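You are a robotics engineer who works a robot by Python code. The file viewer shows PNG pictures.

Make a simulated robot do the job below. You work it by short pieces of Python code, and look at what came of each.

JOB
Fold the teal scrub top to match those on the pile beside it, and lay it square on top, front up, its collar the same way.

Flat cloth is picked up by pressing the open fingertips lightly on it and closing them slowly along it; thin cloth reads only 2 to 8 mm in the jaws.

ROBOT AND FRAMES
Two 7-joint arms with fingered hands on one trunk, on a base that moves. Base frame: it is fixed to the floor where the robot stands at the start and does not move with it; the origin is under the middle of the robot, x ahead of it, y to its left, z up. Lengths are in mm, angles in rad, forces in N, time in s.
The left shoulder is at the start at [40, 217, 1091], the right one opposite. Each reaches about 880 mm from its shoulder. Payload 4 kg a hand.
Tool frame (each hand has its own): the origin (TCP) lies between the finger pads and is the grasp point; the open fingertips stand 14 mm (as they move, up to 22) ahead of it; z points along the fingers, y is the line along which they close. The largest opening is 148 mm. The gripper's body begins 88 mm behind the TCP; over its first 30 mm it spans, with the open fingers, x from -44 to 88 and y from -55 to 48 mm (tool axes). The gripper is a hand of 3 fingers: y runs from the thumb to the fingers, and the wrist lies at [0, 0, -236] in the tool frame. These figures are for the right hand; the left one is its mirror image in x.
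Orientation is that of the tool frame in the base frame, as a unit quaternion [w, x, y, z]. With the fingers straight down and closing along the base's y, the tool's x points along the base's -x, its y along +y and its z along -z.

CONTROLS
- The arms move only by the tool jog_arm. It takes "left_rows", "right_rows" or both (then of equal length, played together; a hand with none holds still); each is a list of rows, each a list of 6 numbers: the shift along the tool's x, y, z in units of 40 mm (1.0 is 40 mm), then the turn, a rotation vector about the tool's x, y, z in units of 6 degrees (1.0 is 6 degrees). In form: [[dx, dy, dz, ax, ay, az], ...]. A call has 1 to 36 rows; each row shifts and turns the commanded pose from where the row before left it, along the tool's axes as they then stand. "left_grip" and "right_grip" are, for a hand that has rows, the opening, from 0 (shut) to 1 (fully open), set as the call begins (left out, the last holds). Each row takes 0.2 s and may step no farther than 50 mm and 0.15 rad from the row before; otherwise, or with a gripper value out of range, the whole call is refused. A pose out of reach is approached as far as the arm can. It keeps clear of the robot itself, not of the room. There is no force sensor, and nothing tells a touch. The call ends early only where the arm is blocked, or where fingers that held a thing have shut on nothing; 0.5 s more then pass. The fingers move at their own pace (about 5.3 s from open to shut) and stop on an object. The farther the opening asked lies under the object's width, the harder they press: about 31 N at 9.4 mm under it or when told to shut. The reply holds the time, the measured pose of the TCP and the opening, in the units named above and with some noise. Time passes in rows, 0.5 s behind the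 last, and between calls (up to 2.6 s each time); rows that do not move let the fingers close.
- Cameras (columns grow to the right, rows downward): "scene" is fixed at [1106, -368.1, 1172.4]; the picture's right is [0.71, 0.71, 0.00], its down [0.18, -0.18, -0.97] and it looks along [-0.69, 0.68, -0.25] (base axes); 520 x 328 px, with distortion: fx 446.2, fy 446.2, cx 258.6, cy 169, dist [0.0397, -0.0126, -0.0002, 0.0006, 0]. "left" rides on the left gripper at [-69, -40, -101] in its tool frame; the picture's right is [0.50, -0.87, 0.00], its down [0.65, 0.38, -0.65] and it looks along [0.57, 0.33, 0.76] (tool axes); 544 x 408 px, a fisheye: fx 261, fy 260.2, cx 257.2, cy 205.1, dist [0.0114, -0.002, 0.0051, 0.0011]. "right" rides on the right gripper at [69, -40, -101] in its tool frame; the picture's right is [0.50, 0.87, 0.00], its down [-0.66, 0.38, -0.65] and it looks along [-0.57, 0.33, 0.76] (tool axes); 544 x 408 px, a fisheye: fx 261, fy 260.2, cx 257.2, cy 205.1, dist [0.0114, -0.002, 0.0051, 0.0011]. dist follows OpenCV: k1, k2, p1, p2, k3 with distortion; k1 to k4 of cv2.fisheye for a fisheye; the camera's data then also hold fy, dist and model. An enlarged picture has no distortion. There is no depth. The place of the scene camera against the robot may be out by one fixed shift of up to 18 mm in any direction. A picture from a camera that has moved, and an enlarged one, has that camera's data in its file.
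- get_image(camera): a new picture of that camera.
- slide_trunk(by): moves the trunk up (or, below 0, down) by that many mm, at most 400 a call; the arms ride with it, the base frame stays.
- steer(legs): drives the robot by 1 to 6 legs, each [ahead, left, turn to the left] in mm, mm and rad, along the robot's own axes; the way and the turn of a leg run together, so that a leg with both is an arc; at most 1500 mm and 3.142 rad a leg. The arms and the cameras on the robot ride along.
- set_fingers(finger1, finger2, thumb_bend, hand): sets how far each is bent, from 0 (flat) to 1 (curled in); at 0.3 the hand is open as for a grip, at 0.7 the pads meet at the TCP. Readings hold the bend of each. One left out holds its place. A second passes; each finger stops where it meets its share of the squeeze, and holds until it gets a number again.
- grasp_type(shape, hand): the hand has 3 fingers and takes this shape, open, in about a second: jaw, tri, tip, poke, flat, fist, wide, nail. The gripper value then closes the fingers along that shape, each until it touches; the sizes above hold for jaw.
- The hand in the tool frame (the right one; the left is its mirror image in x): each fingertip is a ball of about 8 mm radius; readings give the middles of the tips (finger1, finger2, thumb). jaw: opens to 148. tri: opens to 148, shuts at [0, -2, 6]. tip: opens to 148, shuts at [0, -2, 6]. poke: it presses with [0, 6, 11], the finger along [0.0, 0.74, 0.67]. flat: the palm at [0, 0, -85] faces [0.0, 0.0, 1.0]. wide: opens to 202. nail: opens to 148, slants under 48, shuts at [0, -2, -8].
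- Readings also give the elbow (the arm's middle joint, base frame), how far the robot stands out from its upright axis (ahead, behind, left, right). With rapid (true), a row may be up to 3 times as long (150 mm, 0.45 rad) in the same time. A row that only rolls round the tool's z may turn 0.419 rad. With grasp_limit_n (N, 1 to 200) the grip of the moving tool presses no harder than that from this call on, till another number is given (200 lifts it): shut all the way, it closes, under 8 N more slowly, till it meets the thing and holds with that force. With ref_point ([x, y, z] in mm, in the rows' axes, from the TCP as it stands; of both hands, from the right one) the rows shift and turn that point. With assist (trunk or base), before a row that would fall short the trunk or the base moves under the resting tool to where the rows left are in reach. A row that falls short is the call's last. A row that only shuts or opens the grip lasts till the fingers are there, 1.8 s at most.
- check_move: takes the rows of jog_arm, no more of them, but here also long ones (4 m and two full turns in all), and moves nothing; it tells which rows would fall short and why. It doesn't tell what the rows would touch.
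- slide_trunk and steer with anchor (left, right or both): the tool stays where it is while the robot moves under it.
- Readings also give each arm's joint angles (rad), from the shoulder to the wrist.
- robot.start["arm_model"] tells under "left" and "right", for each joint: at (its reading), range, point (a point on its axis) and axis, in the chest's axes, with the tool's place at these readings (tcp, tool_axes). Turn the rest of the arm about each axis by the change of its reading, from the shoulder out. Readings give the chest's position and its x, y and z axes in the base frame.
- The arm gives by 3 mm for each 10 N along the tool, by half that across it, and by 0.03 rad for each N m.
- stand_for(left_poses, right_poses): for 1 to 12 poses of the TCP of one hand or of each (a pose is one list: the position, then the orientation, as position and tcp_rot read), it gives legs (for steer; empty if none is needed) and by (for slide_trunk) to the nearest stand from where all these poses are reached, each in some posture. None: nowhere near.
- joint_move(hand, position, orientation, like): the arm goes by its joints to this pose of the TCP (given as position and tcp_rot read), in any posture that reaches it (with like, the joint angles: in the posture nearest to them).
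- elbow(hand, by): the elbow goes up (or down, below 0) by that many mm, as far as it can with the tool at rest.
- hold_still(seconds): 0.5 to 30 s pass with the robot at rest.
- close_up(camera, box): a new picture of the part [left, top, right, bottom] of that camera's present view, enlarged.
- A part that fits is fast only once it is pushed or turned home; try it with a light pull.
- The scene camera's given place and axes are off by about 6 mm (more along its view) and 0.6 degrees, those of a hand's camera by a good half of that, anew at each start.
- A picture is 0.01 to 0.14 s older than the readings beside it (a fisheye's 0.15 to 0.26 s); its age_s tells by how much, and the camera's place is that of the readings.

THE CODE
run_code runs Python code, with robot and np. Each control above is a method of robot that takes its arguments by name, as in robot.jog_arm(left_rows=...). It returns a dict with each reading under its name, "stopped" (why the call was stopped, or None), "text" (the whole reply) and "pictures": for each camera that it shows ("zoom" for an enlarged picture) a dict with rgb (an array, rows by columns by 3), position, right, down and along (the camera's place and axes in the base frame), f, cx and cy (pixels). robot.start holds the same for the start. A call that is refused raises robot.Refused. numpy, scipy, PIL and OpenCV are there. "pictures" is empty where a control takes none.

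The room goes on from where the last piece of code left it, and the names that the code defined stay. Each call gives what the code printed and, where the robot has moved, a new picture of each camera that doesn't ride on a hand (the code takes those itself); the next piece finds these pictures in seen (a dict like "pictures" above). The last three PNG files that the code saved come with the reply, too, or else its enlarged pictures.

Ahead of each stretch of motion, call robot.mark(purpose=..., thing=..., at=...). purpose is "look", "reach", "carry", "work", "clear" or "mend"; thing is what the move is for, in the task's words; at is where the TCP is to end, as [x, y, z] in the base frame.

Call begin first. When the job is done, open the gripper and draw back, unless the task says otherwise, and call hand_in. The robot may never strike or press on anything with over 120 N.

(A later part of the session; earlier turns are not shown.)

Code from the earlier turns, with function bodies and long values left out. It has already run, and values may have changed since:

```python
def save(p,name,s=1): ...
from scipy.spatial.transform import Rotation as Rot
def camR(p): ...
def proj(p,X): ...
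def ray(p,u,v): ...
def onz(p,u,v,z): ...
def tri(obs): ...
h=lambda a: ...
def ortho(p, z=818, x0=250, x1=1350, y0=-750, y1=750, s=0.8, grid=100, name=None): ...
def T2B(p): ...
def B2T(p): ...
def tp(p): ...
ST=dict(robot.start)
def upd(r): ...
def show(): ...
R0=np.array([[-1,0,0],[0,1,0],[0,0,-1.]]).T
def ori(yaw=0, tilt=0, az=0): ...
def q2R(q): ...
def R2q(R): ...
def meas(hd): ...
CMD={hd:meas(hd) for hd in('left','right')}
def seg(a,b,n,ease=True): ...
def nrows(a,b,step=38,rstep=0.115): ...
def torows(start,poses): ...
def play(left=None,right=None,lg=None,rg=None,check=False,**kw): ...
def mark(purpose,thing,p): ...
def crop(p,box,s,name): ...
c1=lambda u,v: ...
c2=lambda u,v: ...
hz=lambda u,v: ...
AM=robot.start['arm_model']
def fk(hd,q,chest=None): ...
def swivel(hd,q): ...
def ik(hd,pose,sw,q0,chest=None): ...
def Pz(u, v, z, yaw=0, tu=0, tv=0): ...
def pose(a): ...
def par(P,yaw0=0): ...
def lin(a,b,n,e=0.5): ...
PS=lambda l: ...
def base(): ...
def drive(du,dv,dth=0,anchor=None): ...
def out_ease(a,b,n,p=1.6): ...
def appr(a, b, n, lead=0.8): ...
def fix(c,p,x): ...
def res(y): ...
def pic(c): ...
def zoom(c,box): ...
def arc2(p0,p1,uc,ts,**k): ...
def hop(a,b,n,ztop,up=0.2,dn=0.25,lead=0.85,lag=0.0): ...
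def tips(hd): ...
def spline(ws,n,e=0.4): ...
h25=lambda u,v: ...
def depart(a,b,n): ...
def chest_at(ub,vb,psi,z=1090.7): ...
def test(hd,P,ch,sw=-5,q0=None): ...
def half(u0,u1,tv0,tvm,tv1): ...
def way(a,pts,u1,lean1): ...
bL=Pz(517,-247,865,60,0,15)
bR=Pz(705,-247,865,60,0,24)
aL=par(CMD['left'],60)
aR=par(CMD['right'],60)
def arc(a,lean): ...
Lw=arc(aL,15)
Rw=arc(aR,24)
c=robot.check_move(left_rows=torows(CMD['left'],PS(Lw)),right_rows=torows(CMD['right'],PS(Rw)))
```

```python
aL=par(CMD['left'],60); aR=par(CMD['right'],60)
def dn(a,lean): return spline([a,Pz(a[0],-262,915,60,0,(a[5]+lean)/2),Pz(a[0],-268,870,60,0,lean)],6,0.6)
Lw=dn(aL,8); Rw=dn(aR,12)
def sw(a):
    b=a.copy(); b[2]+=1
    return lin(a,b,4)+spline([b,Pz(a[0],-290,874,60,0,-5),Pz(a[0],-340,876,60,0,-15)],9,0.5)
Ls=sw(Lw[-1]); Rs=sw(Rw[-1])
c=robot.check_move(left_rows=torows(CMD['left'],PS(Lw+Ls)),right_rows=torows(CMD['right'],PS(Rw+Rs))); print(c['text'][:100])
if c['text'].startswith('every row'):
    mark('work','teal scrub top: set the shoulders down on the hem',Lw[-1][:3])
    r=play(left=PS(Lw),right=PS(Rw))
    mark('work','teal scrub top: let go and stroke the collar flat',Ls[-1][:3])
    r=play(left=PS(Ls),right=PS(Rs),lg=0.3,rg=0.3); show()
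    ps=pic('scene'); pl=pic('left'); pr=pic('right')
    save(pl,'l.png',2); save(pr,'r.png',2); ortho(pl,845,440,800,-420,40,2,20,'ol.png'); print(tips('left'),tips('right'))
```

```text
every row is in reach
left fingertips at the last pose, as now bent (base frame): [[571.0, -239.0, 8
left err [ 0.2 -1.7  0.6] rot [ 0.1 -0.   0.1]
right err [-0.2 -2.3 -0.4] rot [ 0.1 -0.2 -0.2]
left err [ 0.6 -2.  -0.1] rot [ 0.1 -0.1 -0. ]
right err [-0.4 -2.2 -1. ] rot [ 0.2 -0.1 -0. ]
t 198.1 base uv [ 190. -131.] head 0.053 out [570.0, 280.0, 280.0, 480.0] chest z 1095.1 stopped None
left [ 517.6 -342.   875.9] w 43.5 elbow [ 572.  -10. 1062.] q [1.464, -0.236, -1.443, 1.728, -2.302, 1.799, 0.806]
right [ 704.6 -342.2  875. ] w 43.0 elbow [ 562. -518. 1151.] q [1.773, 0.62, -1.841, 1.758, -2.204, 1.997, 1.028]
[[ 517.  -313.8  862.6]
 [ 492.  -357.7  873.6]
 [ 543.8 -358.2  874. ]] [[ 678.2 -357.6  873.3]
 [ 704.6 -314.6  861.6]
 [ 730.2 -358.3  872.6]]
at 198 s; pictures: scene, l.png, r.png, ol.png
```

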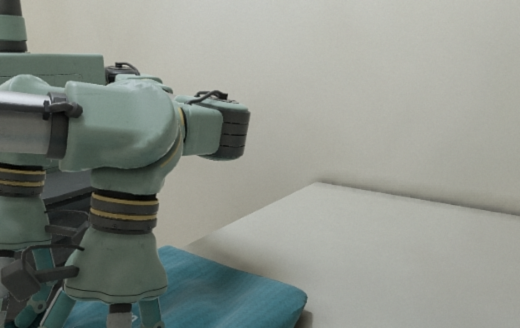

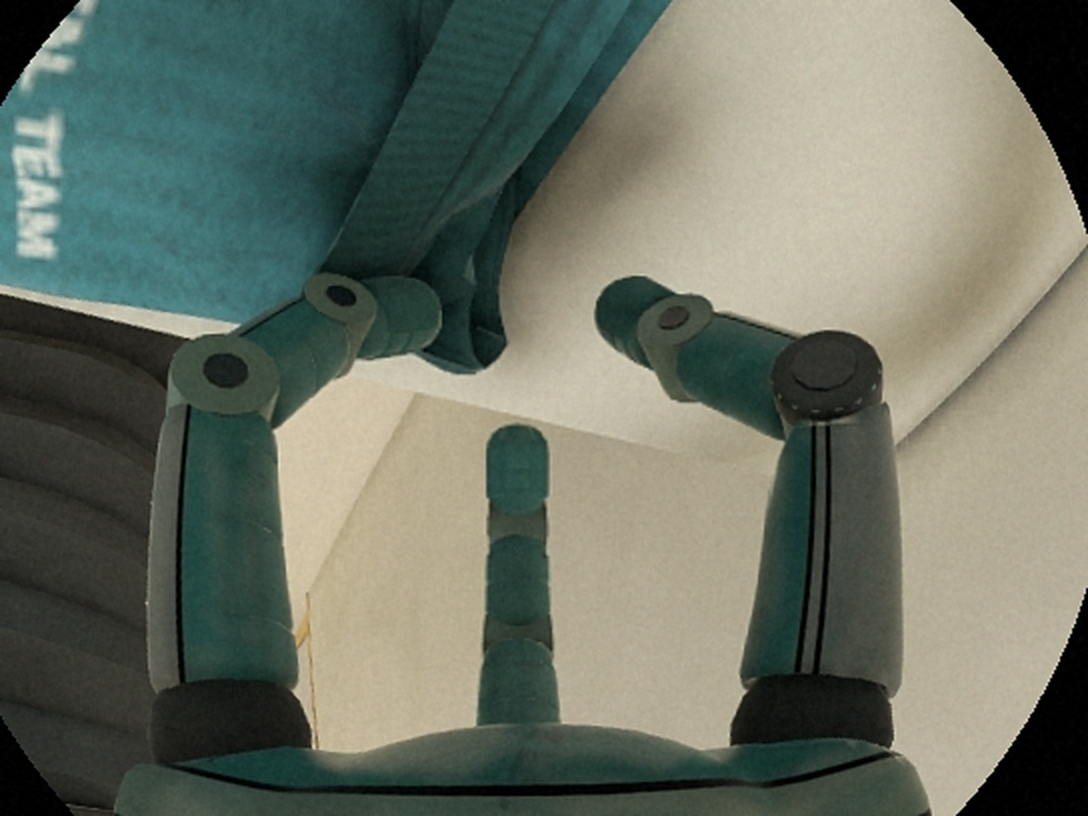

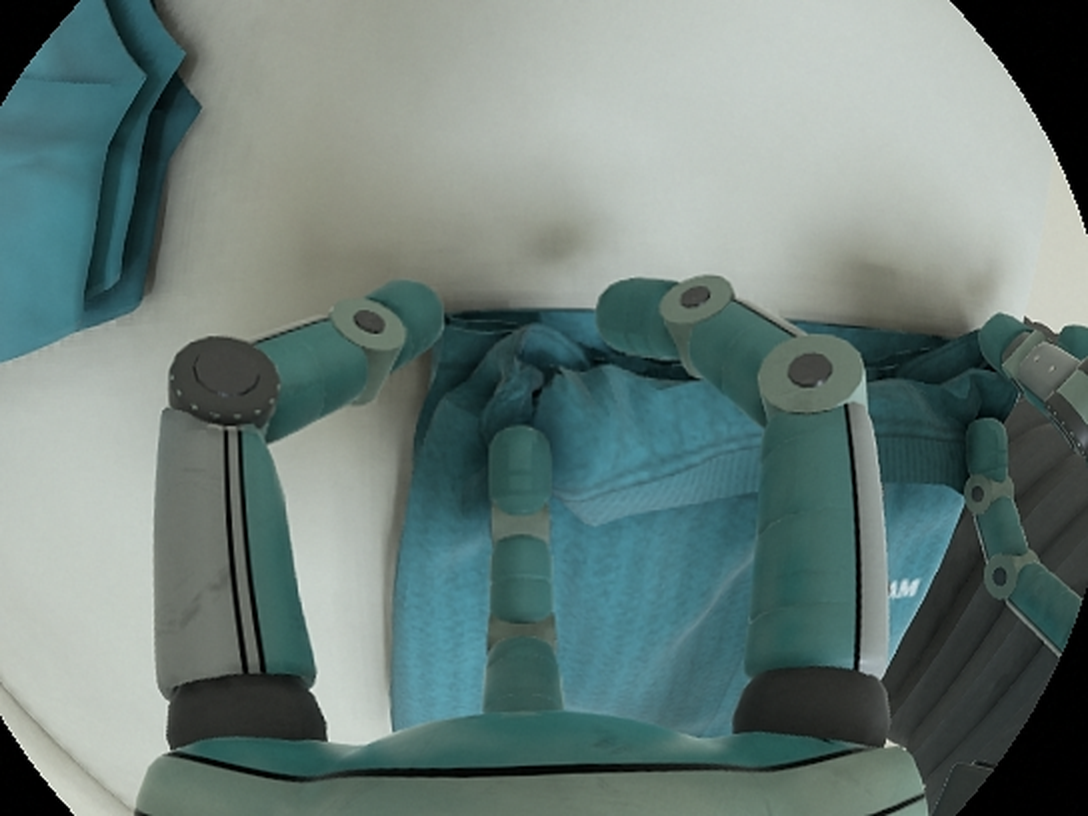

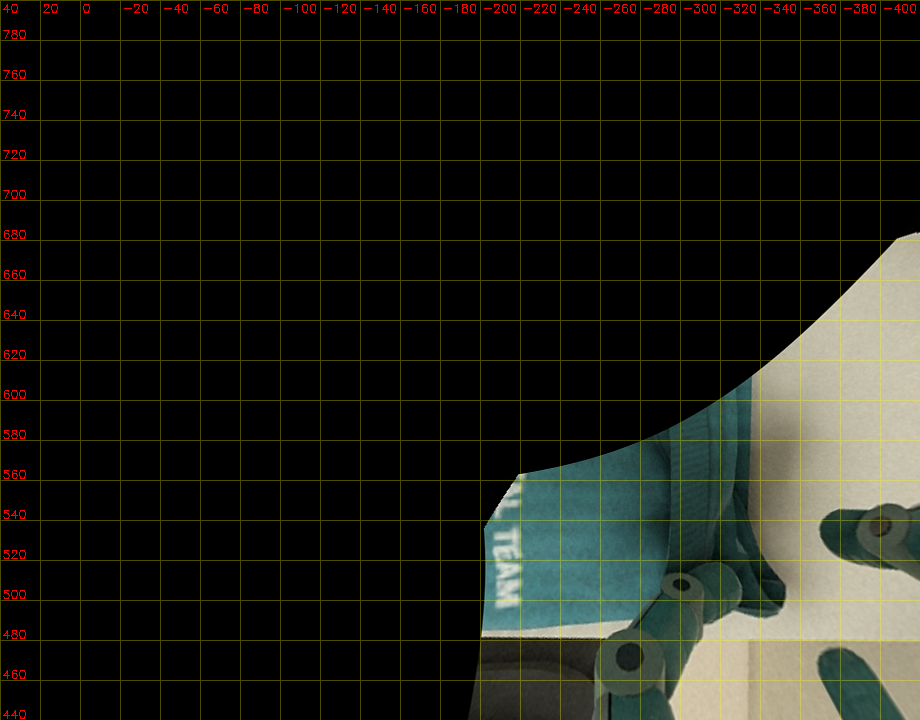

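```python
L29,R29=pl,pr
def plane(p,a,b):
    n=np.cross(ray(p,*hz(*a)),ray(p,*hz(*b))); n/=np.linalg.norm(n); return n,n@np.array(p['position'])
def hit(p,px,pl_):
    d=ray(p,*hz(*px)); o=np.array(p['position']); return o+d*(pl_[1]-pl_[0]@o)/(pl_[0]@d)
P=plane(L29,(445,0),(330,255))
for px in [(592,525),(680,500),(755,488),(885,484),(963,488)]: print(px,hit(R29,px,P).round())
P=plane(L29,(670,0),(515,215))
for px in [(480,312),(580,308),(780,318),(900,328)]: print('hem',px,hit(R29,px,P).round())
Za=zoom('right',[190,130,400,300]); save(Za,'z1.png',2)
Zb=zoom('left',[130,20,330,220]); save(Zb,'z2.png',2)
```

```text
(592, 525) [ 683. -289.  866.]
(680, 500) [ 652. -291.  856.]
(755, 488) [ 622. -292.  853.]
(885, 484) [ 564. -292.  857.]
(963, 488) [ 523. -292.  865.]
hem (480, 312) [ 718. -347.  829.]
hem (580, 308) [ 685. -348.  825.]
hem (780, 318) [ 609. -346.  823.]
hem (900, 328) [ 546. -344.  821.]
at 198 s; pictures: z1.png, z2.png
```

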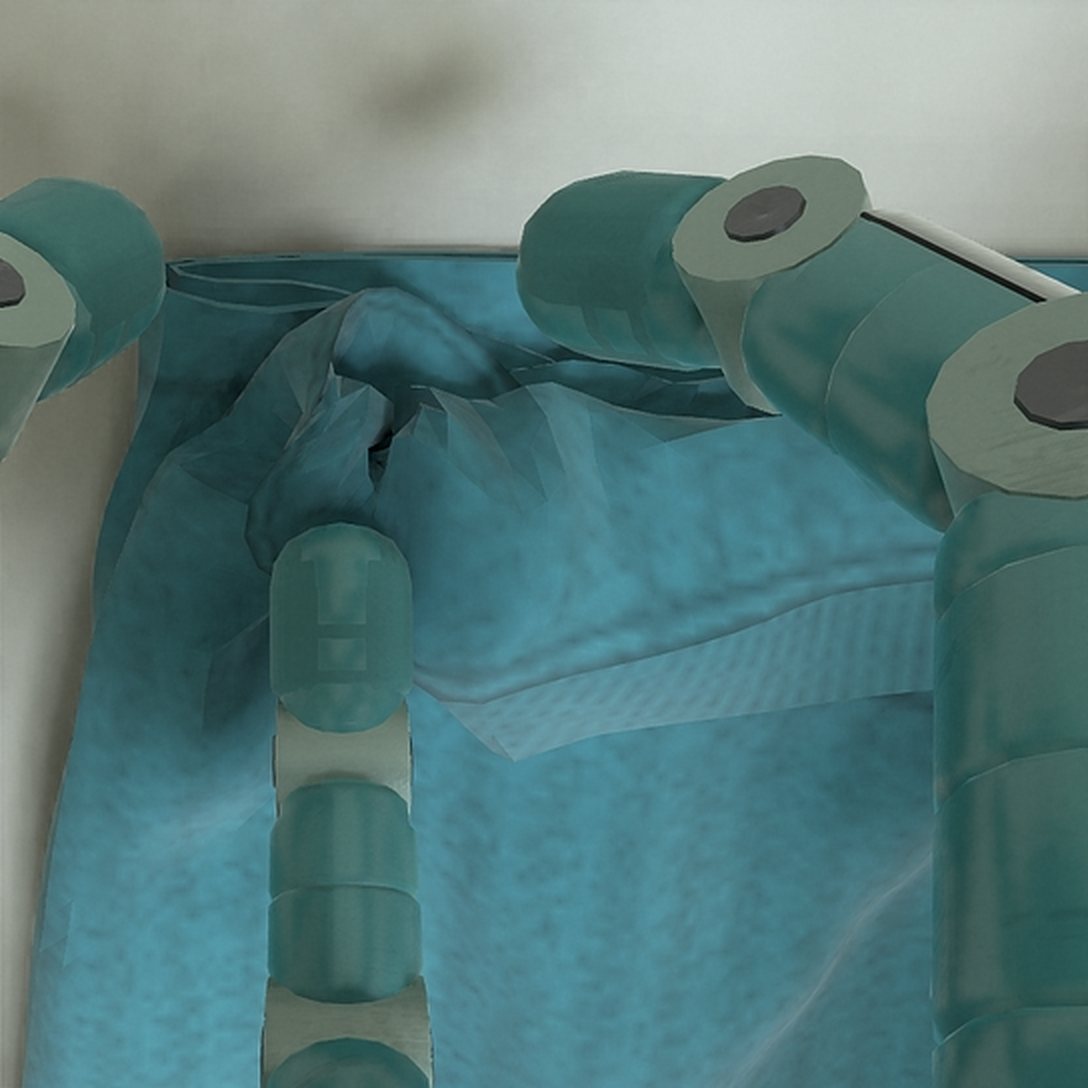

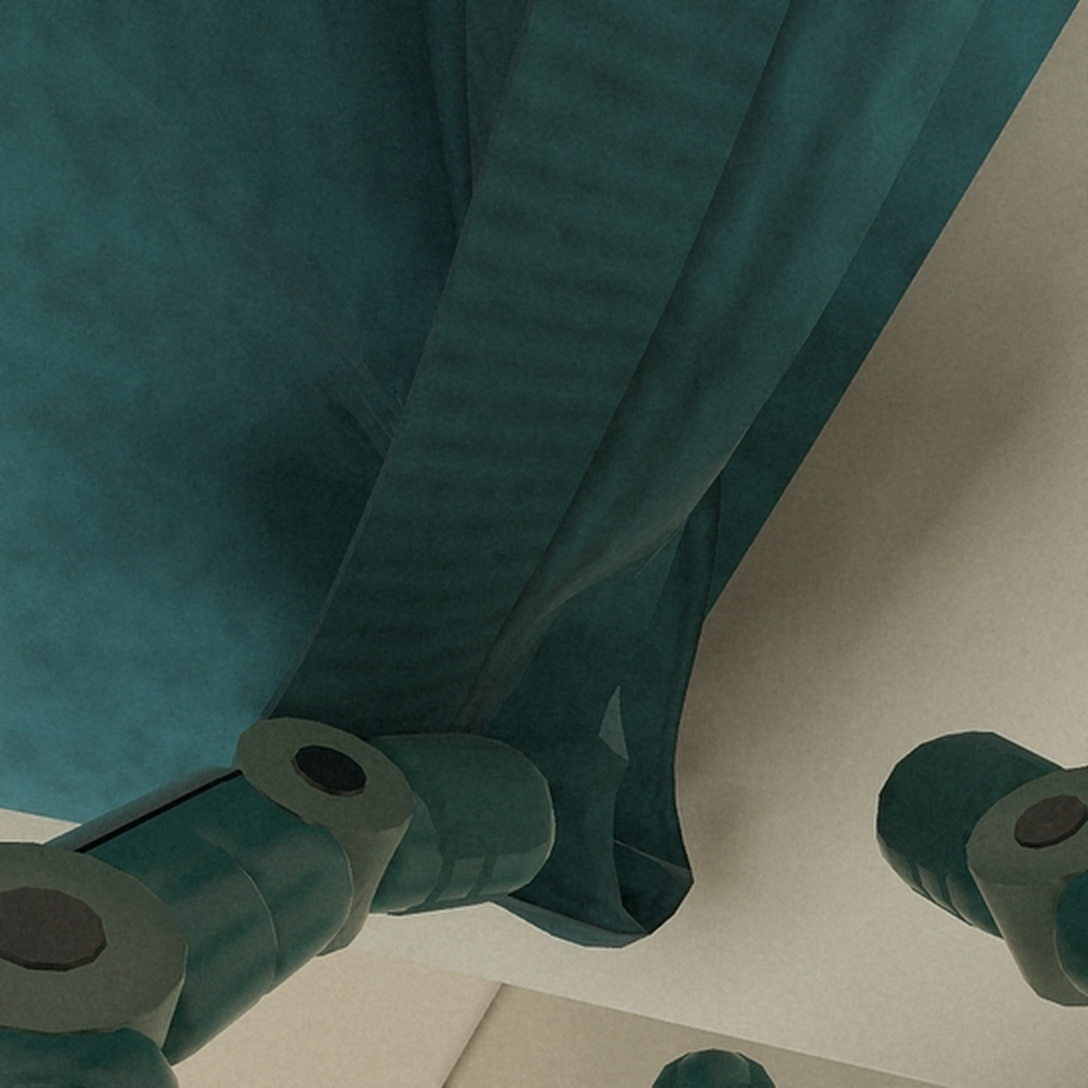

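```python
print(ST['trunk travel left (down, up)'])
def RC(A,lam,sk,yaw):
    # clamp orientation: packet axis A, lean lam from vertical toward the axis, skew sk (toward left +), roll yaw
    E=lambda ax,d:Rot.from_euler(ax,d,degrees=True).as_matrix()
    return E('z',A)@E('y',-lam)@E('x',sk)@E('z',yaw)@R0
print(RC(0,60,-20,30)[:,2])
def best(hd,P,ch,sw,q0=None,n=8,seed=0):
    rg=np.array(AM[hd]['range']); rs=np.random.RandomState(seed); out=[]
    for i in range(n):
        s=np.array(ST[hd+'_joint angles']) if q0 is None else np.array(q0,float)
        if i: s=s.copy(); s[4:]=rs.uniform(-2.8,2.8,3)
        q,e,Pt=ik(hd,P,sw,s,ch)
        if e<2 and not any(np.abs(q-o[0]).max()<0.05 for o in out): out.append((q,e,Pt))
    return out
def chain(hd,steps,q0):
    rg=np.array(AM[hd]['range']); q=np.array(q0); prev=None
    for nm,P,ch,sw in steps:
        if prev is not None:
            from scipy.spatial.transform import Slerp
            sl=Slerp([0,1],Rot.from_matrix([prev[0][1],P[1]])); worst=0
            for t in np.linspace(0,1,9)[1:-1]:
                c=(prev[1][0]*(1-t)+ch[0]*t,ch[1])
                q,e,Pt=ik(hd,(np.array(prev[0][0])*(1-t)+np.array(P[0])*t,sl(t).as_matrix()),prev[2]*(1-t)+sw*t,q,c); worst=max(worst,e)
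        else: worst=0
        q,e,Pt=ik(hd,P,sw,q,ch); m=np.minimum(q-rg[:,0],rg[:,1]-q)
        print(f'  {nm:6s} err {e:5.1f} way {worst:5.1f} elbow',Pt[3].round(),'d',round(np.linalg.norm(Pt[5]-Pt[1])),'q',q.round(2),'tight',[(i+1,round(float(x),2)) for i,x in enumerate(m) if x<0.15])
        prev=(P,ch,sw)
    return q
for hd,yaws in(('left',(30,150,90,-30)),('right',(150,30,90,-90))):
    for y in yaws:
        print(hd,y); s=1 if hd=='left' else -1; sk=-15 if hd=='left' else -10
        v0=-190+s*97
        sw=-5 if hd=='left' else -55
        steps=[('now',meas(hd),chest_at(190,-131,0),-5),
               ('press',(np.array([600,v0,850.]),RC(0,0,0,y)),chest_at(100,-170,0),-5),
               ('clamp',(np.array([445,v0,840.]),RC(0,55,sk,y)),chest_at(-60,-170,0),-5),
               ('hang',(np.array([640,v0,1230.]),RC(0,55,sk,y)),chest_at(-60,-170,0,1290),-5),
               ('far',(np.array([1075,-372,1205.] if s>0 else [1100,-565,1205.]),RC(7,80,sk,y)),chest_at(218,-330,0,1290),sw),
               ('end',(np.array([862,-398,900.] if s>0 else [888,-592,900.]),RC(7,50,sk,y)),chest_at(218,-330,0,1290),sw)]
        chain(hd,steps,ST[hd+'_joint angles'])
```

```text
[-261.0, 245.0]
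[ 0.81379768 -0.34202014 -0.46984631]
left 30
  now    err   0.0 way   0.0 elbow [ 583.  -11. 1080.] d 466 q [ 1.53 -0.18 -1.49  1.74 -2.2   1.7   0.88] tight []
  press  err   0.0 way   0.0 elbow [ 487.  162. 1070.] d 481 q [ 1.49  0.4  -1.48  1.67 -2.29  2.   -0.45] tight []
  clamp  err  51.9 way  29.0 elbow [ 298.  220. 1145.] d 344 q [ 1.78  0.57 -2.09  2.24 -2.86  1.24  0.5 ] tight [(5, 0.0)]
  hang   err   0.0 way  40.1 elbow [ 310.  203. 1316.] d 485 q [ 1.63  0.52 -1.44  1.65 -2.61  1.26 -0.26] tight []
  far    err   0.2 way   0.3 elbow [ 615. -192. 1305.] d 631 q [ 1.65 -0.15 -2.18  0.62 -2.86  0.6   0.68] tight [(5, 0.0)]
  end    err   3.6 way   3.3 elbow [ 612. -203. 1268.] d 549 q [ 1.57 -0.2  -2.57  1.31 -2.86  0.9   1.21] tight [(3, 0.0), (5, 0.0)]
left 150
  now    err   0.0 way   0.0 elbow [ 583.  -11. 1080.] d 466 q [ 1.53 -0.18 -1.49  1.74 -2.2   1.7   0.88] tight []
  press  err   0.0 way   0.0 elbow [ 487.  162. 1070.] d 481 q [ 1.49  0.4  -1.48  1.67 -2.29  2.    1.64] tight []
  clamp  err  51.9 way  29.0 elbow [ 298.  220. 1146.] d 344 q [ 1.78  0.57 -2.09  2.24 -2.86  1.24  2.59] tight [(5, 0.0)]
  hang   err   0.0 way  40.1 elbow [ 310.  203. 1316.] d 485 q [ 1.63  0.52 -1.44  1.65 -2.62  1.26  1.84] tight []
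  far    err   0.2 way   0.3 elbow [ 615. -192. 1305.] d 631 q [ 1.65 -0.15 -2.18  0.62 -2.86  0.6   2.77] tight [(5, 0.0)]
  end    err  10.4 way   9.8 elbow [ 616. -171. 1242.] d 553 q [ 1.49 -0.1  -2.34  1.29 -2.86  0.98  3.  ] tight [(5, 0.0), (7, 0.0)]
left 90
  now    err   0.0 way   0.0 elbow [ 583.  -11. 1080.] d 466 q [ 1.53 -0.18 -1.49  1.74 -2.2   1.7   0.88] tight []
  press  err   0.0 way   0.0 elbow [ 487.  162. 1070.] d 481 q [ 1.49  0.4  -1.48  1.67 -2.29  2.    0.6 ] tight []
  clamp  err  51.9 way  29.0 elbow [ 298.  220. 1146.] d 344 q [ 1.78  0.57 -2.09  2.24 -2.86  1.24  1.55] tight [(5, 0.0)]
  hang   err   0.0 way  40.1 elbow [ 310.  203. 1316.] d 485 q [ 1.63  0.52 -1.44  1.65 -2.62  1.26  0.79] tight []
  far    err   0.2 way   0.3 elbow [ 615. -192. 1305.] d 631 q [ 1.65 -0.15 -2.18  0.62 -2.86  0.6   1.72] tight [(5, 0.0)]
  end    err   3.6 way   3.3 elbow [ 612. -203. 1267.] d 549 q [ 1.57 -0.2  -2.57  1.31 -2.86  0.9   2.26] tight [(3, 0.0), (5, 0.0)]
left -30
  now    err   0.0 way   0.0 elbow [ 583.  -11. 1080.] d 466 q [ 1.53 -0.18 -1.49  1.74 -2.2   1.7   0.88] tight []
  press  err   0.0 way   0.0 elbow [ 487.  162. 1070.] d 481 q [ 1.49  0.4  -1.48  1.67 -2.29  2.   -1.5 ] tight []
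  clamp  err  51.8 way  28.9 elbow [ 298.  220. 1145.] d 344 q [ 1.78  0.57 -2.09  2.24 -2.86  1.24 -0.55] tight [(5, 0.0)]
  hang   err   0.0 way  40.1 elbow [ 310.  203. 1316.] d 485 q [ 1.63  0.52 -1.44  1.65 -2.61  1.26 -1.3 ] tight []
  far    err   0.2 way   0.3 elbow [ 615. -192. 1305.] d 631 q [ 1.65 -0.15 -2.18  0.62 -2.86  0.6  -0.37] tight [(5, 0.0)]
  end    err   3.6 way   3.3 elbow [ 612. -203. 1268.] d 549 q [ 1.57 -0.2  -2.57  1.31 -2.86  0.9   0.17] tight [(3, 0.0), (5, 0.0)]
right 150
  now    err   0.0 way   0.0 elbow [ 555. -517. 1080.] d 480 q [ 1.52  0.56 -1.47  1.67 -2.64  2.42  0.69] tight []
  press  err   0.0 way   0.0 elbow [ 474. -536. 1069.] d 471 q [ 1.49  0.5  -1.48  1.71 -2.29  2.01 -0.5 ] tight []
  clamp  err  13.7 way   0.3 elbow [ 317. -353. 1230.] d 341 q [ 2.03 -0.05 -2.57  2.25 -2.86  1.62  1.14] tight [(3, 0.0), (5, 0.0)]
  hang   err   0.0 way   6.0 elbow [ 322. -495. 1363.] d 496 q [ 1.78  0.38 -1.67  1.59 -2.86  1.72 -0.19] tight [(5, 0.0)]
  far    err   9.6 way   4.7 elbow [ 615. -613. 1339.] d 617 q [ 1.76  0.24 -2.41  0.8  -2.86  0.48  0.82] tight [(5, 0.0)]
  end    err  23.5 way  23.3 elbow [ 588. -703. 1271.] d 523 q [ 1.57  0.5  -2.4   1.46 -2.86  0.82  0.56] tight [(5, 0.0)]
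right 30
  now    err   0.0 way   0.0 elbow [ 555. -517. 1080.] d 480 q [ 1.52  0.56 -1.47  1.67 -2.64  2.42  0.69] tight []
  press  err   0.0 way   0.0 elbow [ 474. -536. 1069.] d 471 q [ 1.49  0.5  -1.48  1.71 -2.29  2.01  1.59] tight []
  clamp  err  22.5 way   5.5 elbow [ 325. -392. 1213.] d 348 q [ 1.97  0.07 -2.44  2.22 -2.86  1.71  3.  ] tight [(3, 0.13), (5, 0.0), (7, 0.0)]
  hang   err   0.0 way  12.6 elbow [ 322. -495. 1363.] d 496 q [ 1.78  0.38 -1.67  1.59 -2.86  1.72  1.9 ] tight [(5, 0.0)]
  far    err   9.7 way   4.7 elbow [ 615. -613. 1339.] d 617 q [ 1.76  0.24 -2.41  0.8  -2.86  0.48  2.91] tight [(5, 0.0), (7, 0.09)]
  end    err  23.6 way  23.3 elbow [ 588. -703. 1271.] d 523 q [ 1.57  0.5  -2.4   1.46 -2.86  0.82  2.65] tight [(5, 0.0)]
right 90
  now    err   0.0 way   0.0 elbow [ 555. -517. 1080.] d 480 q [ 1.52  0.56 -1.47  1.67 -2.64  2.42  0.69] tight []
  press  err   0.0 way   0.0 elbow [ 474. -536. 1069.] d 471 q [ 1.49  0.5  -1.48  1.71 -2.29  2.01  0.54] tight []
  clamp  err  13.7 way   0.3 elbow [ 317. -353. 1230.] d 341 q [ 2.03 -0.05 -2.57  2.25 -2.86  1.62  2.19] tight [(3, 0.0), (5, 0.0)]
  hang   err   0.0 way   6.0 elbow [ 322. -495. 1363.] d 496 q [ 1.78  0.38 -1.67  1.59 -2.86  1.72  0.85] tight [(5, 0.0)]
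  far    err   9.6 way   4.7 elbow [ 615. -613. 1339.] d 617 q [ 1.76  0.24 -2.41  0.8  -2.86  0.48  1.87] tight [(5, 0.0)]
  end    err  23.5 way  23.3 elbow [ 588. -703. 1271.] d 523 q [ 1.57  0.5  -2.4   1.46 -2.86  0.82  1.61] tight [(5, 0.0)]
right -90
  now    err   0.0 way   0.0 elbow [ 555. -517. 1080.] d 480 q [ 1.52  0.56 -1.47  1.67 -2.64  2.42  0.69] tight []
  press  err  34.4 way   0.0 elbow [ 473. -506.  996.] d 505 q [ 1.24  0.4  -1.04  1.55 -2.86  2.63  3.  ] tight [(5, 0.0), (7, 0.0)]
  clamp  err 142.4 way 137.5 elbow [  90. -560.  788.] d 343 q [ 0.25  0.51 -0.21  2.24 -2.86  1.45  3.  ] tight [(5, 0.0), (7, 0.0)]
  hang   err  94.5 way 140.8 elbow [ 334. -480. 1298.] d 560 q [ 1.54  0.33 -1.    1.25 -2.86  1.92  3.  ] tight [(5, 0.0), (7, 0.0)]
  far    err  30.5 way  91.4 elbow [ 606. -603. 1191.] d 626 q [ 1.21  0.19 -0.37  0.7  -2.86  0.53  3.  ] tight [(5, 0.0), (7, 0.0)]
  end    err  52.2 way  51.8 elbow [ 450. -709. 1025.] d 531 q [ 0.54  0.5  -0.44  1.41 -2.86  1.03  3.  ] tight [(5, 0.0), (7, 0.0)]
at 198 s; pictures: none, as the robot has not moved
```

```python
def sol(hd,P,ch,sw,neg=True):
    for q,e,Pt in best(hd,P,ch,sw,n=14):
        if (q[5]<0)==neg: return q
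for hd,yaws in(('left',(30,150,90,-30)),('right',(150,30,90,-90))):
    for y in yaws:
        print(hd,y); s=1 if hd=='left' else -1; sk=-15 if hd=='left' else -10
        v0=-190+s*97
        sw=-5 if hd=='left' else -55
        steps=[('press',(np.array([600,v0,850.]),RC(0,0,0,y)),chest_at(100,-170,0),-5),
               ('clamp',(np.array([445,v0,840.]),RC(0,55,sk,y)),chest_at(-60,-170,0),-5),
               ('hang',(np.array([640,v0,1230.]),RC(0,55,sk,y)),chest_at(-60,-170,0,1290),-5),
               ('far',(np.array([1075,-372,1205.] if s>0 else [1100,-565,1205.]),RC(7,80,sk,y)),chest_at(218,-330,0,1290),sw),
               ('end',(np.array([862,-398,900.] if s>0 else [888,-592,900.]),RC(7,50,sk,y)),chest_at(218,-330,0,1290),sw)]
        q0=sol(hd,steps[1][1],steps[1][2],-5)
        if q0 is None: print('  none'); continue
        chain(hd,steps[1::-1],q0); chain(hd,steps[1:],q0)
```

```text
left 30
  clamp  err   0.0 way   0.0 elbow [263. 247. 975.] d 314 q [ 1.18  0.66 -1.6   2.35  0.71 -1.7  -2.06] tight []
  press  err   0.0 way   0.0 elbow [ 487.  162. 1070.] d 481 q [ 1.49  0.4  -1.48  1.67  2.17 -2.   -2.26] tight []
  clamp  err   0.0 way   0.0 elbow [263. 247. 975.] d 314 q [ 1.18  0.66 -1.6   2.35  0.71 -1.7  -2.06] tight []
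  hang   err   0.0 way   0.0 elbow [ 310.  203. 1316.] d 485 q [ 1.63  0.52 -1.44  1.65  1.23 -1.26 -2.7 ] tight []
  far    err   0.0 way   0.0 elbow [ 617. -178. 1259.] d 631 q [ 1.47 -0.1  -1.51  0.63  0.32 -0.68 -2.58] tight []
  end    err   0.0 way   0.0 elbow [ 588. -110. 1133.] d 547 q [ 1.13  0.09 -1.72  1.32  0.57 -1.22 -2.14] tight []
left 150
  clamp  err   0.0 way   0.0 elbow [263. 247. 975.] d 314 q [ 1.18  0.66 -1.6   2.35  0.71 -1.7   0.04] tight []
  press  err   0.0 way   0.0 elbow [ 487.  162. 1070.] d 481 q [ 1.49  0.4  -1.48  1.67  2.17 -2.   -0.17] tight []
  clamp  err   0.0 way   0.0 elbow [263. 247. 975.] d 314 q [ 1.18  0.66 -1.6   2.35  0.71 -1.7   0.04] tight []
  hang   err   0.0 way   0.0 elbow [ 310.  203. 1316.] d 485 q [ 1.63  0.52 -1.44  1.65  1.23 -1.26 -0.6 ] tight []
  far    err   0.0 way   0.0 elbow [ 617. -178. 1259.] d 631 q [ 1.47 -0.1  -1.51  0.62  0.32 -0.68 -0.49] tight []
  end    err   0.0 way   0.0 elbow [ 588. -110. 1133.] d 547 q [ 1.13  0.09 -1.72  1.32  0.57 -1.22 -0.04] tight []
left 90
  clamp  err   0.0 way   0.0 elbow [263. 247. 975.] d 314 q [ 1.18  0.66 -1.6   2.35  0.71 -1.7  -1.01] tight []
  press  err   0.0 way   0.0 elbow [ 487.  162. 1070.] d 481 q [ 1.49  0.4  -1.48  1.67  2.17 -2.   -1.22] tight []
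  clamp  err   0.0 way   0.0 elbow [263. 247. 975.] d 314 q [ 1.18  0.66 -1.6   2.35  0.71 -1.7  -1.01] tight []
  hang   err   0.0 way   0.0 elbow [ 310.  203. 1316.] d 485 q [ 1.63  0.52 -1.44  1.65  1.23 -1.26 -1.65] tight []
  far    err   0.0 way   0.0 elbow [ 617. -178. 1259.] d 631 q [ 1.47 -0.1  -1.52  0.63  0.32 -0.68 -1.53] tight []
  end    err   0.0 way   0.0 elbow [ 588. -110. 1133.] d 547 q [ 1.13  0.09 -1.72  1.32  0.57 -1.22 -1.09] tight []
left -30
  clamp  err   0.0 way   0.0 elbow [240. 243. 924.] d 314 q [ 0.97  0.65 -1.34  2.35  0.74 -1.76  3.  ] tight [(7, 0.0)]
  press  err   0.0 way   9.6 elbow [ 487.  162. 1070.] d 481 q [ 1.49  0.4  -1.48  1.67  2.17 -2.    2.97] tight [(7, 0.03)]
  clamp  err   0.0 way   0.0 elbow [240. 243. 924.] d 314 q [ 0.97  0.65 -1.34  2.35  0.74 -1.76  3.  ] tight [(7, 0.0)]
  hang   err   0.0 way   0.0 elbow [ 310.  203. 1316.] d 485 q [ 1.63  0.52 -1.44  1.65  1.23 -1.26  2.54] tight []
  far    err   0.0 way   0.0 elbow [ 617. -178. 1259.] d 631 q [ 1.47 -0.1  -1.51  0.63  0.32 -0.68  2.65] tight []
  end    err   0.0 way   0.0 elbow [ 577. -108. 1112.] d 547 q [ 1.06  0.1  -1.6   1.32  0.53 -1.24  3.  ] tight [(7, 0.0)]
right 150
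  clamp  err   0.0 way   0.0 elbow [ 302. -521.  980.] d 331 q [ 1.24  0.46 -1.67  2.29  1.34 -2.59 -1.41] tight []
  press  err   0.0 way   0.0 elbow [ 474. -536. 1069.] d 471 q [ 1.49  0.5  -1.48  1.71  2.18 -2.01 -2.32] tight []
  clamp  err   0.0 way   0.0 elbow [ 302. -521.  980.] d 331 q [ 1.24  0.46 -1.67  2.29  1.34 -2.59 -1.41] tight []
  hang   err   0.0 way   0.0 elbow [ 329. -494. 1318.] d 496 q [ 1.63  0.38 -1.44  1.59  1.28 -1.88 -2.34] tight []
  far    err   0.1 way   0.0 elbow [ 605. -643. 1224.] d 612 q [ 1.34  0.34 -1.13  0.84  0.3  -0.66 -3.  ] tight [(7, 0.0)]
  end    err   0.0 way   0.1 elbow [ 478. -733. 1064.] d 510 q [ 0.71  0.6  -0.94  1.52  0.51 -1.19 -3.  ] tight [(7, 0.0)]
right 30
  clamp  err   0.0 way   0.0 elbow [ 302. -522.  980.] d 331 q [ 1.24  0.46 -1.67  2.29  1.34 -2.59  0.69] tight []
  press  err   0.0 way   0.0 elbow [ 474. -536. 1069.] d 471 q [ 1.49  0.5  -1.48  1.71  2.18 -2.01 -0.22] tight []
  clamp  err   0.0 way   0.0 elbow [ 302. -522.  980.] d 331 q [ 1.24  0.46 -1.67  2.29  1.34 -2.59  0.69] tight []
  hang   err   0.0 way   0.0 elbow [ 329. -494. 1318.] d 496 q [ 1.63  0.38 -1.44  1.6   1.28 -1.88 -0.25] tight []
  far    err   0.0 way   0.0 elbow [ 602. -608. 1181.] d 612 q [ 1.19  0.21 -0.58  0.84  0.21 -0.68 -1.36] tight []
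  end    err   0.0 way   0.0 elbow [ 448. -670. 1003.] d 510 q [ 0.5   0.38 -0.46  1.52  0.44 -1.25 -1.31] tight []
right 90
  clamp  err   0.0 way   0.0 elbow [ 302. -521.  980.] d 331 q [ 1.24  0.46 -1.67  2.29  1.34 -2.59 -0.36] tight []
  press  err   0.0 way   0.0 elbow [ 474. -536. 1069.] d 471 q [ 1.49  0.5  -1.48  1.71  2.18 -2.01 -1.27] tight []
  clamp  err   0.0 way   0.0 elbow [ 302. -521.  980.] d 331 q [ 1.24  0.46 -1.67  2.29  1.34 -2.59 -0.36] tight []
  hang   err   0.0 way   0.0 elbow [ 329. -494. 1318.] d 496 q [ 1.63  0.38 -1.44  1.59  1.28 -1.88 -1.29] tight []
  far    err   0.0 way   0.0 elbow [ 602. -608. 1181.] d 612 q [ 1.19  0.21 -0.58  0.84  0.21 -0.68 -2.41] tight []
  end    err   0.0 way   0.0 elbow [ 449. -670. 1003.] d 510 q [ 0.5   0.38 -0.46  1.52  0.44 -1.25 -2.36] tight []
right -90
  clamp  err   0.0 way   0.0 elbow [ 302. -521.  980.] d 331 q [ 1.24  0.46 -1.67  2.29  1.34 -2.59  2.78] tight []
  press  err   0.0 way   0.0 elbow [ 474. -536. 1069.] d 471 q [ 1.49  0.5  -1.48  1.71  2.18 -2.01  1.87] tight []
  clamp  err   0.0 way   0.0 elbow [ 302. -521.  980.] d 331 q [ 1.24  0.46 -1.67  2.29  1.34 -2.59  2.78] tight []
  hang   err   0.0 way   0.0 elbow [ 329. -494. 1318.] d 496 q [ 1.63  0.38 -1.44  1.6   1.28 -1.88  1.85] tight []
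  far    err   0.0 way   0.0 elbow [ 602. -608. 1181.] d 612 q [ 1.19  0.21 -0.58  0.84  0.21 -0.68  0.73] tight []
  end    err   0.0 way   0.0 elbow [ 448. -670. 1003.] d 510 q [ 0.5   0.38 -0.46  1.52  0.44 -1.25  0.78] tight []
at 198 s; pictures: none, as the robot has not moved
```

```python
def pairtcp(mid,yaw,tv,rho):
    t=np.radians(tv); z=np.array([0,np.sin(t),-np.cos(t)]); y=np.array([0,np.cos(t),np.sin(t)])
    p=np.array(mid,float)-6*z-y*rho/2
    return Pz(*p,yaw,0,tv)
aL=par(CMD['left'],60); aR=par(CMD['right'],60)
bL=Pz(552,-110,851,60,0,0); bR=pairtcp([607,-262,856],120,-6,78)
print(bR.round())
n=20
Lw=hop(aL,bL,n,915,up=0.25,dn=0.3,lead=0.8,lag=0.08); Rw=hop(aR,bR,n,912,up=0.25,dn=0.25,lead=0.85,lag=0.2)
c=robot.check_move(left_rows=torows(CMD['left'],PS(Lw)),right_rows=torows(CMD['right'],PS(Rw))); print(c['text'][:300])
for a,b in zip(Lw[::2],Rw[::2]): print(a.round(),b.round(),round(np.linalg.norm(a[:2]-b[:2])))
```

```text
[ 607. -300.  866.  120.    0.   -6.]
every row is in reach
left fingertips at the last pose, as now bent (base frame): [[559.0, 16.0, 845.0], [541.0, -33.0, 845.0], [592.0, -24.0, 845.0]]
right fingertips at the last pose, as now bent (base frame): [[656.0, -221.0, 862.0], [622.0, -181.0, 858.0], [673.0, -172.0, 858.0]]
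[ 517. -340.  888.   60.    0.  -15.] [ 705. -340.  887.   60.    0.  -15.] 188
[ 520. -322.  908.   60.    0.  -14.] [ 705. -340.  905.   60.    0.  -15.] 186
[ 524. -291.  915.   60.    0.  -12.] [ 699. -338.  912.   64.    0.  -14.] 181
[ 530. -257.  915.   60.    0.  -10.] [ 685. -332.  912.   72.    0.  -13.] 172
[ 535. -221.  915.   60.    0.   -7.] [ 669. -325.  912.   82.    0.  -12.] 169
[ 540. -186.  915.   60.    0.   -5.] [ 652. -318.  912.   93.    0.  -10.] 173
[ 546. -152.  915.   60.    0.   -3.] [ 635. -312.  912.  103.    0.   -9.] 183
[ 550. -123.  910.   60.    0.   -1.] [ 620. -305.  912.  112.    0.   -7.] 196
[ 552. -110.  883.   60.    0.    0.] [ 607. -300.  896.  120.    0.   -6.] 198
[ 552. -110.  856.   60.    0.    0.] [ 607. -300.  871.  120.    0.   -6.] 198
at 198 s; pictures: scene
```

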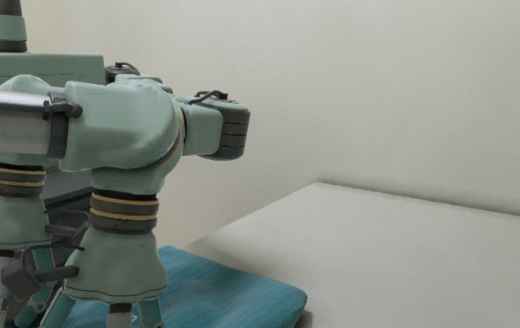

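```python
n=21
Lw=hop(aL,bL,n,915,up=0.22,dn=0.35,lead=0.68,lag=0.08); Rw=hop(aR,bR,n,912,up=0.25,dn=0.25,lead=0.85,lag=0.33)
print(min(round(np.linalg.norm(a[:2]-b[:2])) for a,b in zip(Lw,Rw)))
mark('reach','teal scrub top: hold it near the fold, fingers behind the turned-back collar',bR[:3])
r=play(left=PS(Lw),right=PS(Rw),lg=0.74,rg=0.94); show()
ps=pic('scene'); pl=pic('left'); pr=pic('right')
save(pl,'l.png',2); save(pr,'r.png',2); print(tips('left'),tips('right'),ST['left_bend'])
```

```text
186
left err [ 0.3 -1.5  1. ] rot [ 0.2 -0.1  0.1]
right err [-0.6 -2.1 -0.6] rot [ 0.3 -0.2 -0.1]
t 202.9 base uv [ 190. -131.] head 0.053 out [500.0, 280.0, 340.0, 500.0] chest z 1094.8 stopped None
left [ 552.3 -111.5  852. ] w 107.0 elbow [ 577.  167. 1088.] q [1.55, 0.251, -1.567, 2.089, -2.217, 1.927, 0.639]
right [ 606.4 -302.3  865.4] w 139.5 elbow [ 544. -548. 1149.] q [1.778, 0.712, -1.817, 2.159, -2.08, 1.803, 0.391]
[[ 551.8  -48.7  846.3]
 [ 498.5 -143.3  845.6]
 [ 605.8 -142.8  846.2]] [[ 605.7 -380.3  866.5]
 [ 538.6 -264.6  855.1]
 [ 673.9 -265.   855.8]] [0.41, 0.41, 0.42]
at 203 s; pictures: scene, l.png, r.png
```

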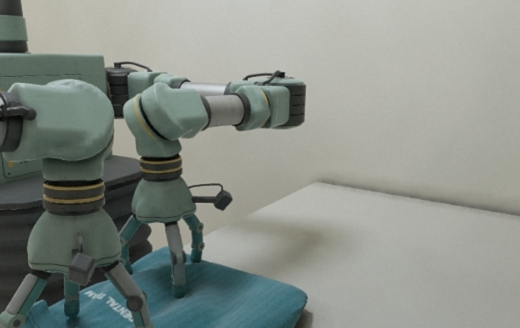

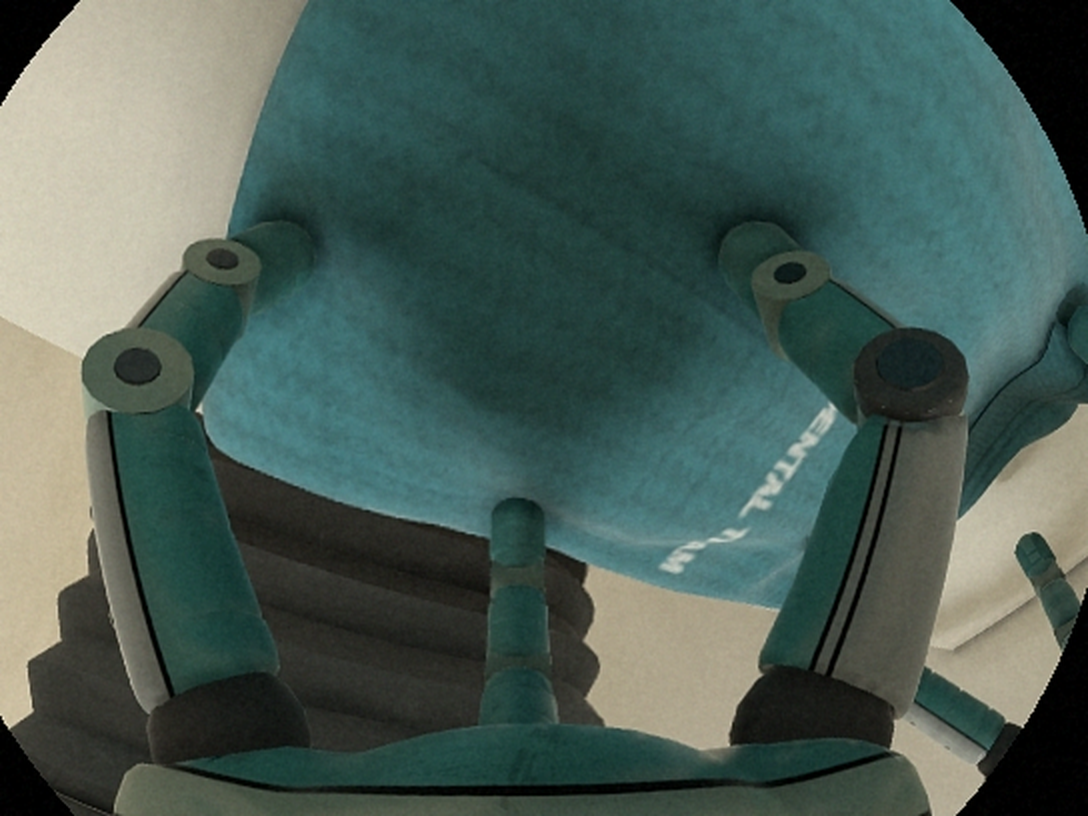

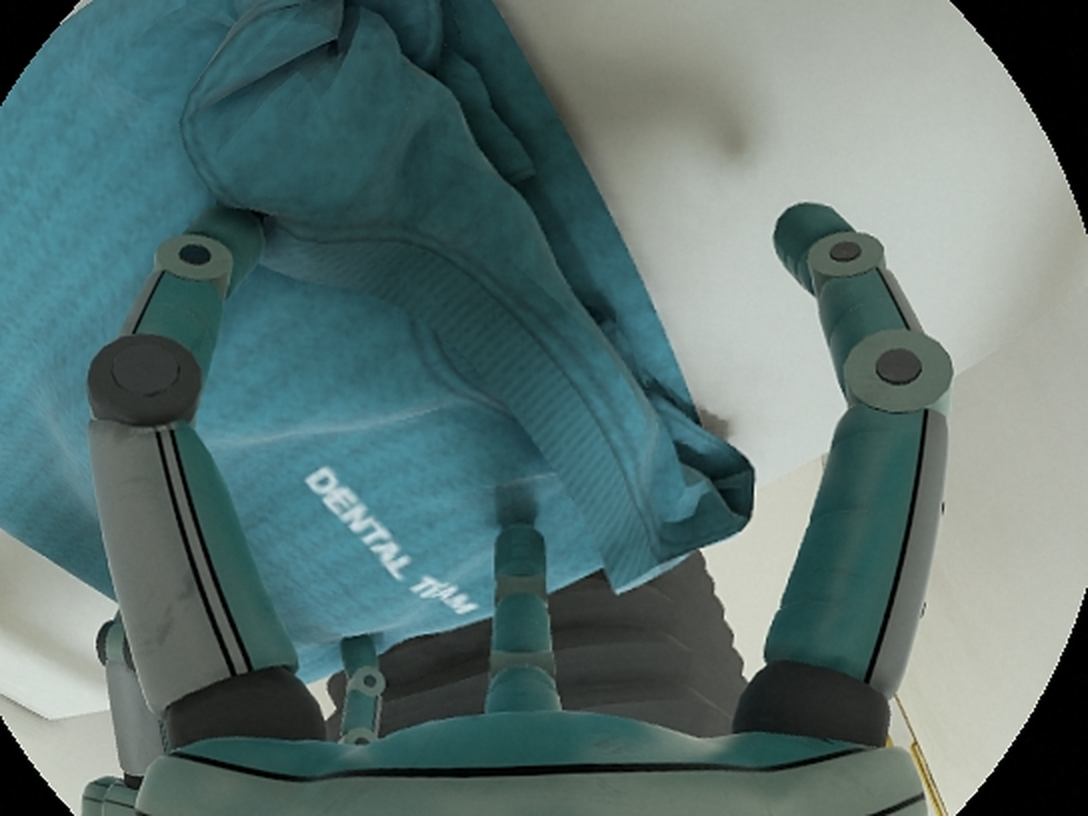

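```python
R30,L30=pr,pl
Za=zoom('right',[70,50,220,200]); save(Za,'z1.png',1.5)
Zb=zoom('left',[440,110,544,280]); save(Zb,'z2.png',1.5)
ortho(R30,850,440,800,-400,-100,3,20,'or.png');
```

```text
at 203 s; pictures: z1.png, z2.png, or.png
```

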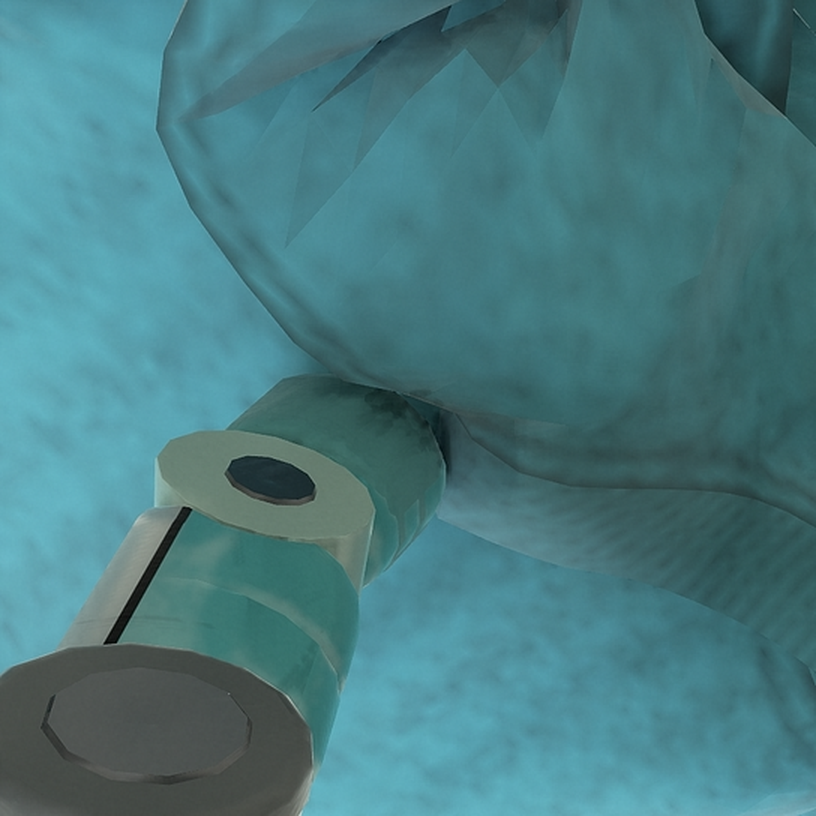

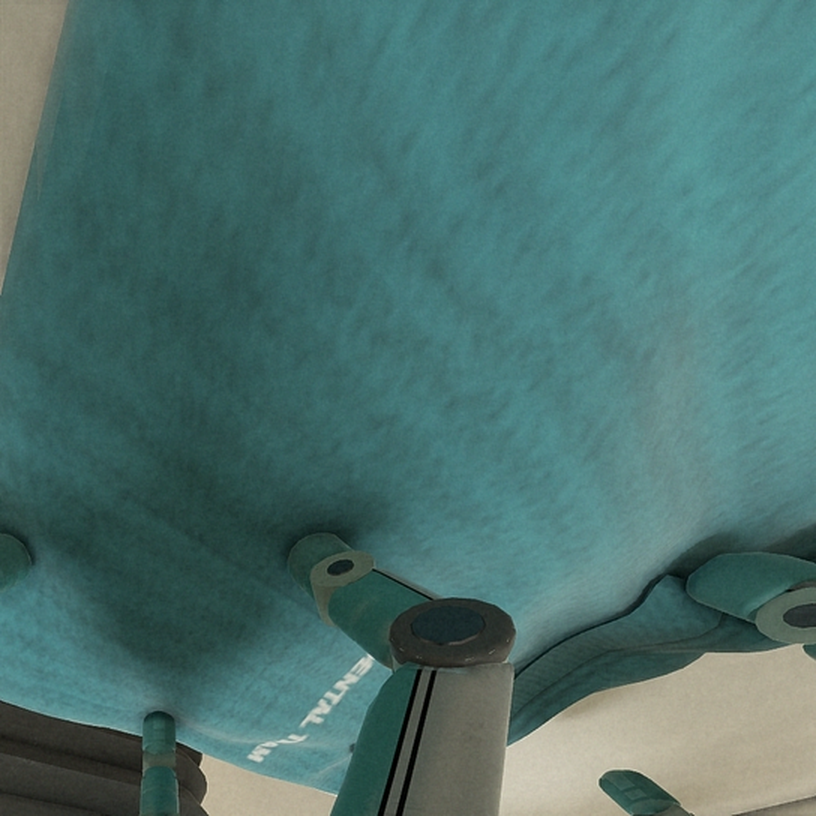

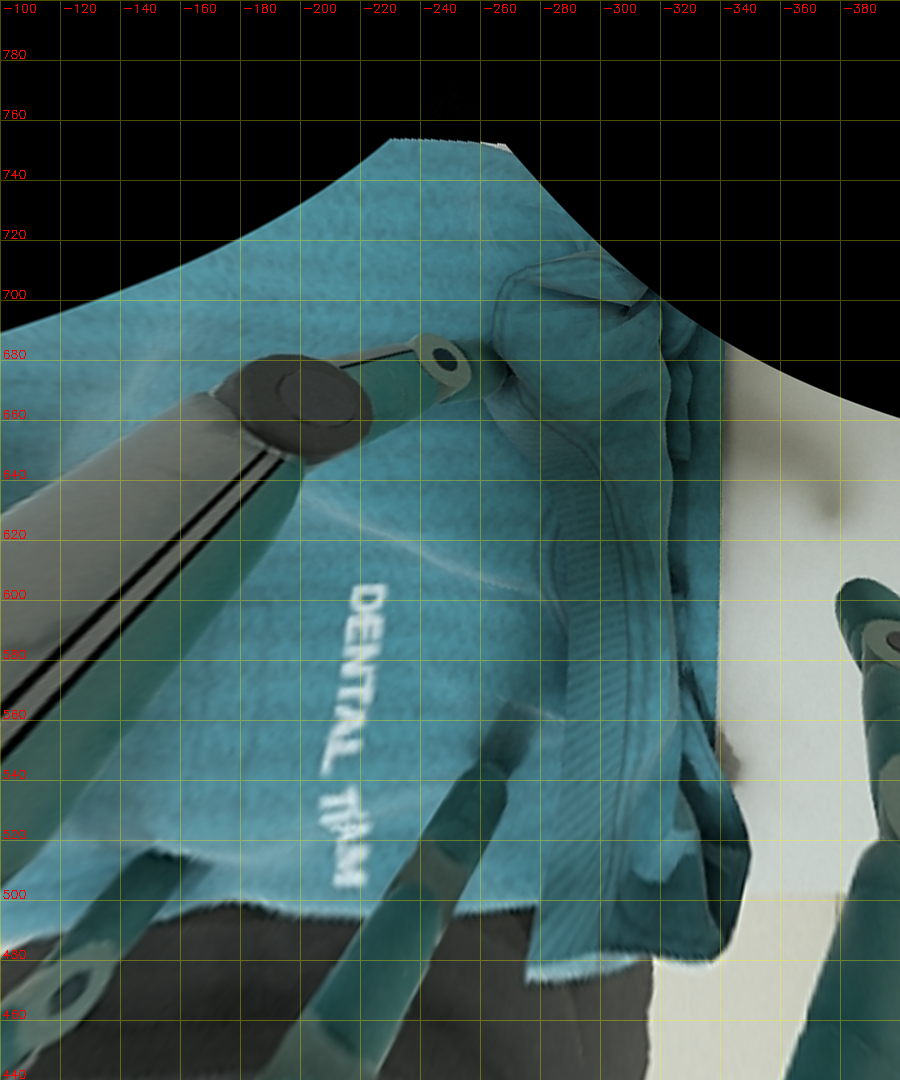

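```python
aL=par(CMD['left'],60); aR=par(CMD['right'],120)
bL=aL.copy(); bL[2]=848
Rw=spline([aR,pairtcp([607,-250,859],120,-6,78),pairtcp([607,-238,855],120,-6,78)],4,0.6)
Lw=lin(aL,bL,4)
mark('work','teal scrub top: stroke the turned-back collar flat',Rw[-1][:3])
r=play(left=PS(Lw),right=PS(Rw)); show()
pl=pic('left'); pr=pic('right')
save(pl,'l.png',2); save(pr,'r.png',2); print(tips('left'),tips('right'),ST['left_bend'])
```

```text
left err [-0.1 -1.1  1.1] rot [0.1 0.  0.1]
right err [-0.1 -1.7 -0.6] rot [ 0.3 -0.2 -0.1]
t 204.4 base uv [ 190. -131.] head 0.053 out [500.0, 280.0, 340.0, 480.0] chest z 1094.7 stopped None
left [ 551.9 -111.1  849.1] w 110.5 elbow [ 577.  167. 1086.] q [1.545, 0.251, -1.571, 2.091, -2.224, 1.923, 0.642]
right [ 606.9 -277.9  864.4] w 139.5 elbow [ 559. -526. 1148.] q [1.763, 0.644, -1.798, 2.136, -2.077, 1.806, 0.438]
[[ 551.4  -48.3  843.3]
 [ 497.2 -143.8  843.2]
 [ 606.5 -141.7  843.2]] [[ 606.2 -355.9  865.5]
 [ 539.1 -240.2  854.1]
 [ 674.4 -240.6  854.8]] [0.41, 0.4, 0.41]
at 205 s; pictures: scene, l.png, r.png
```

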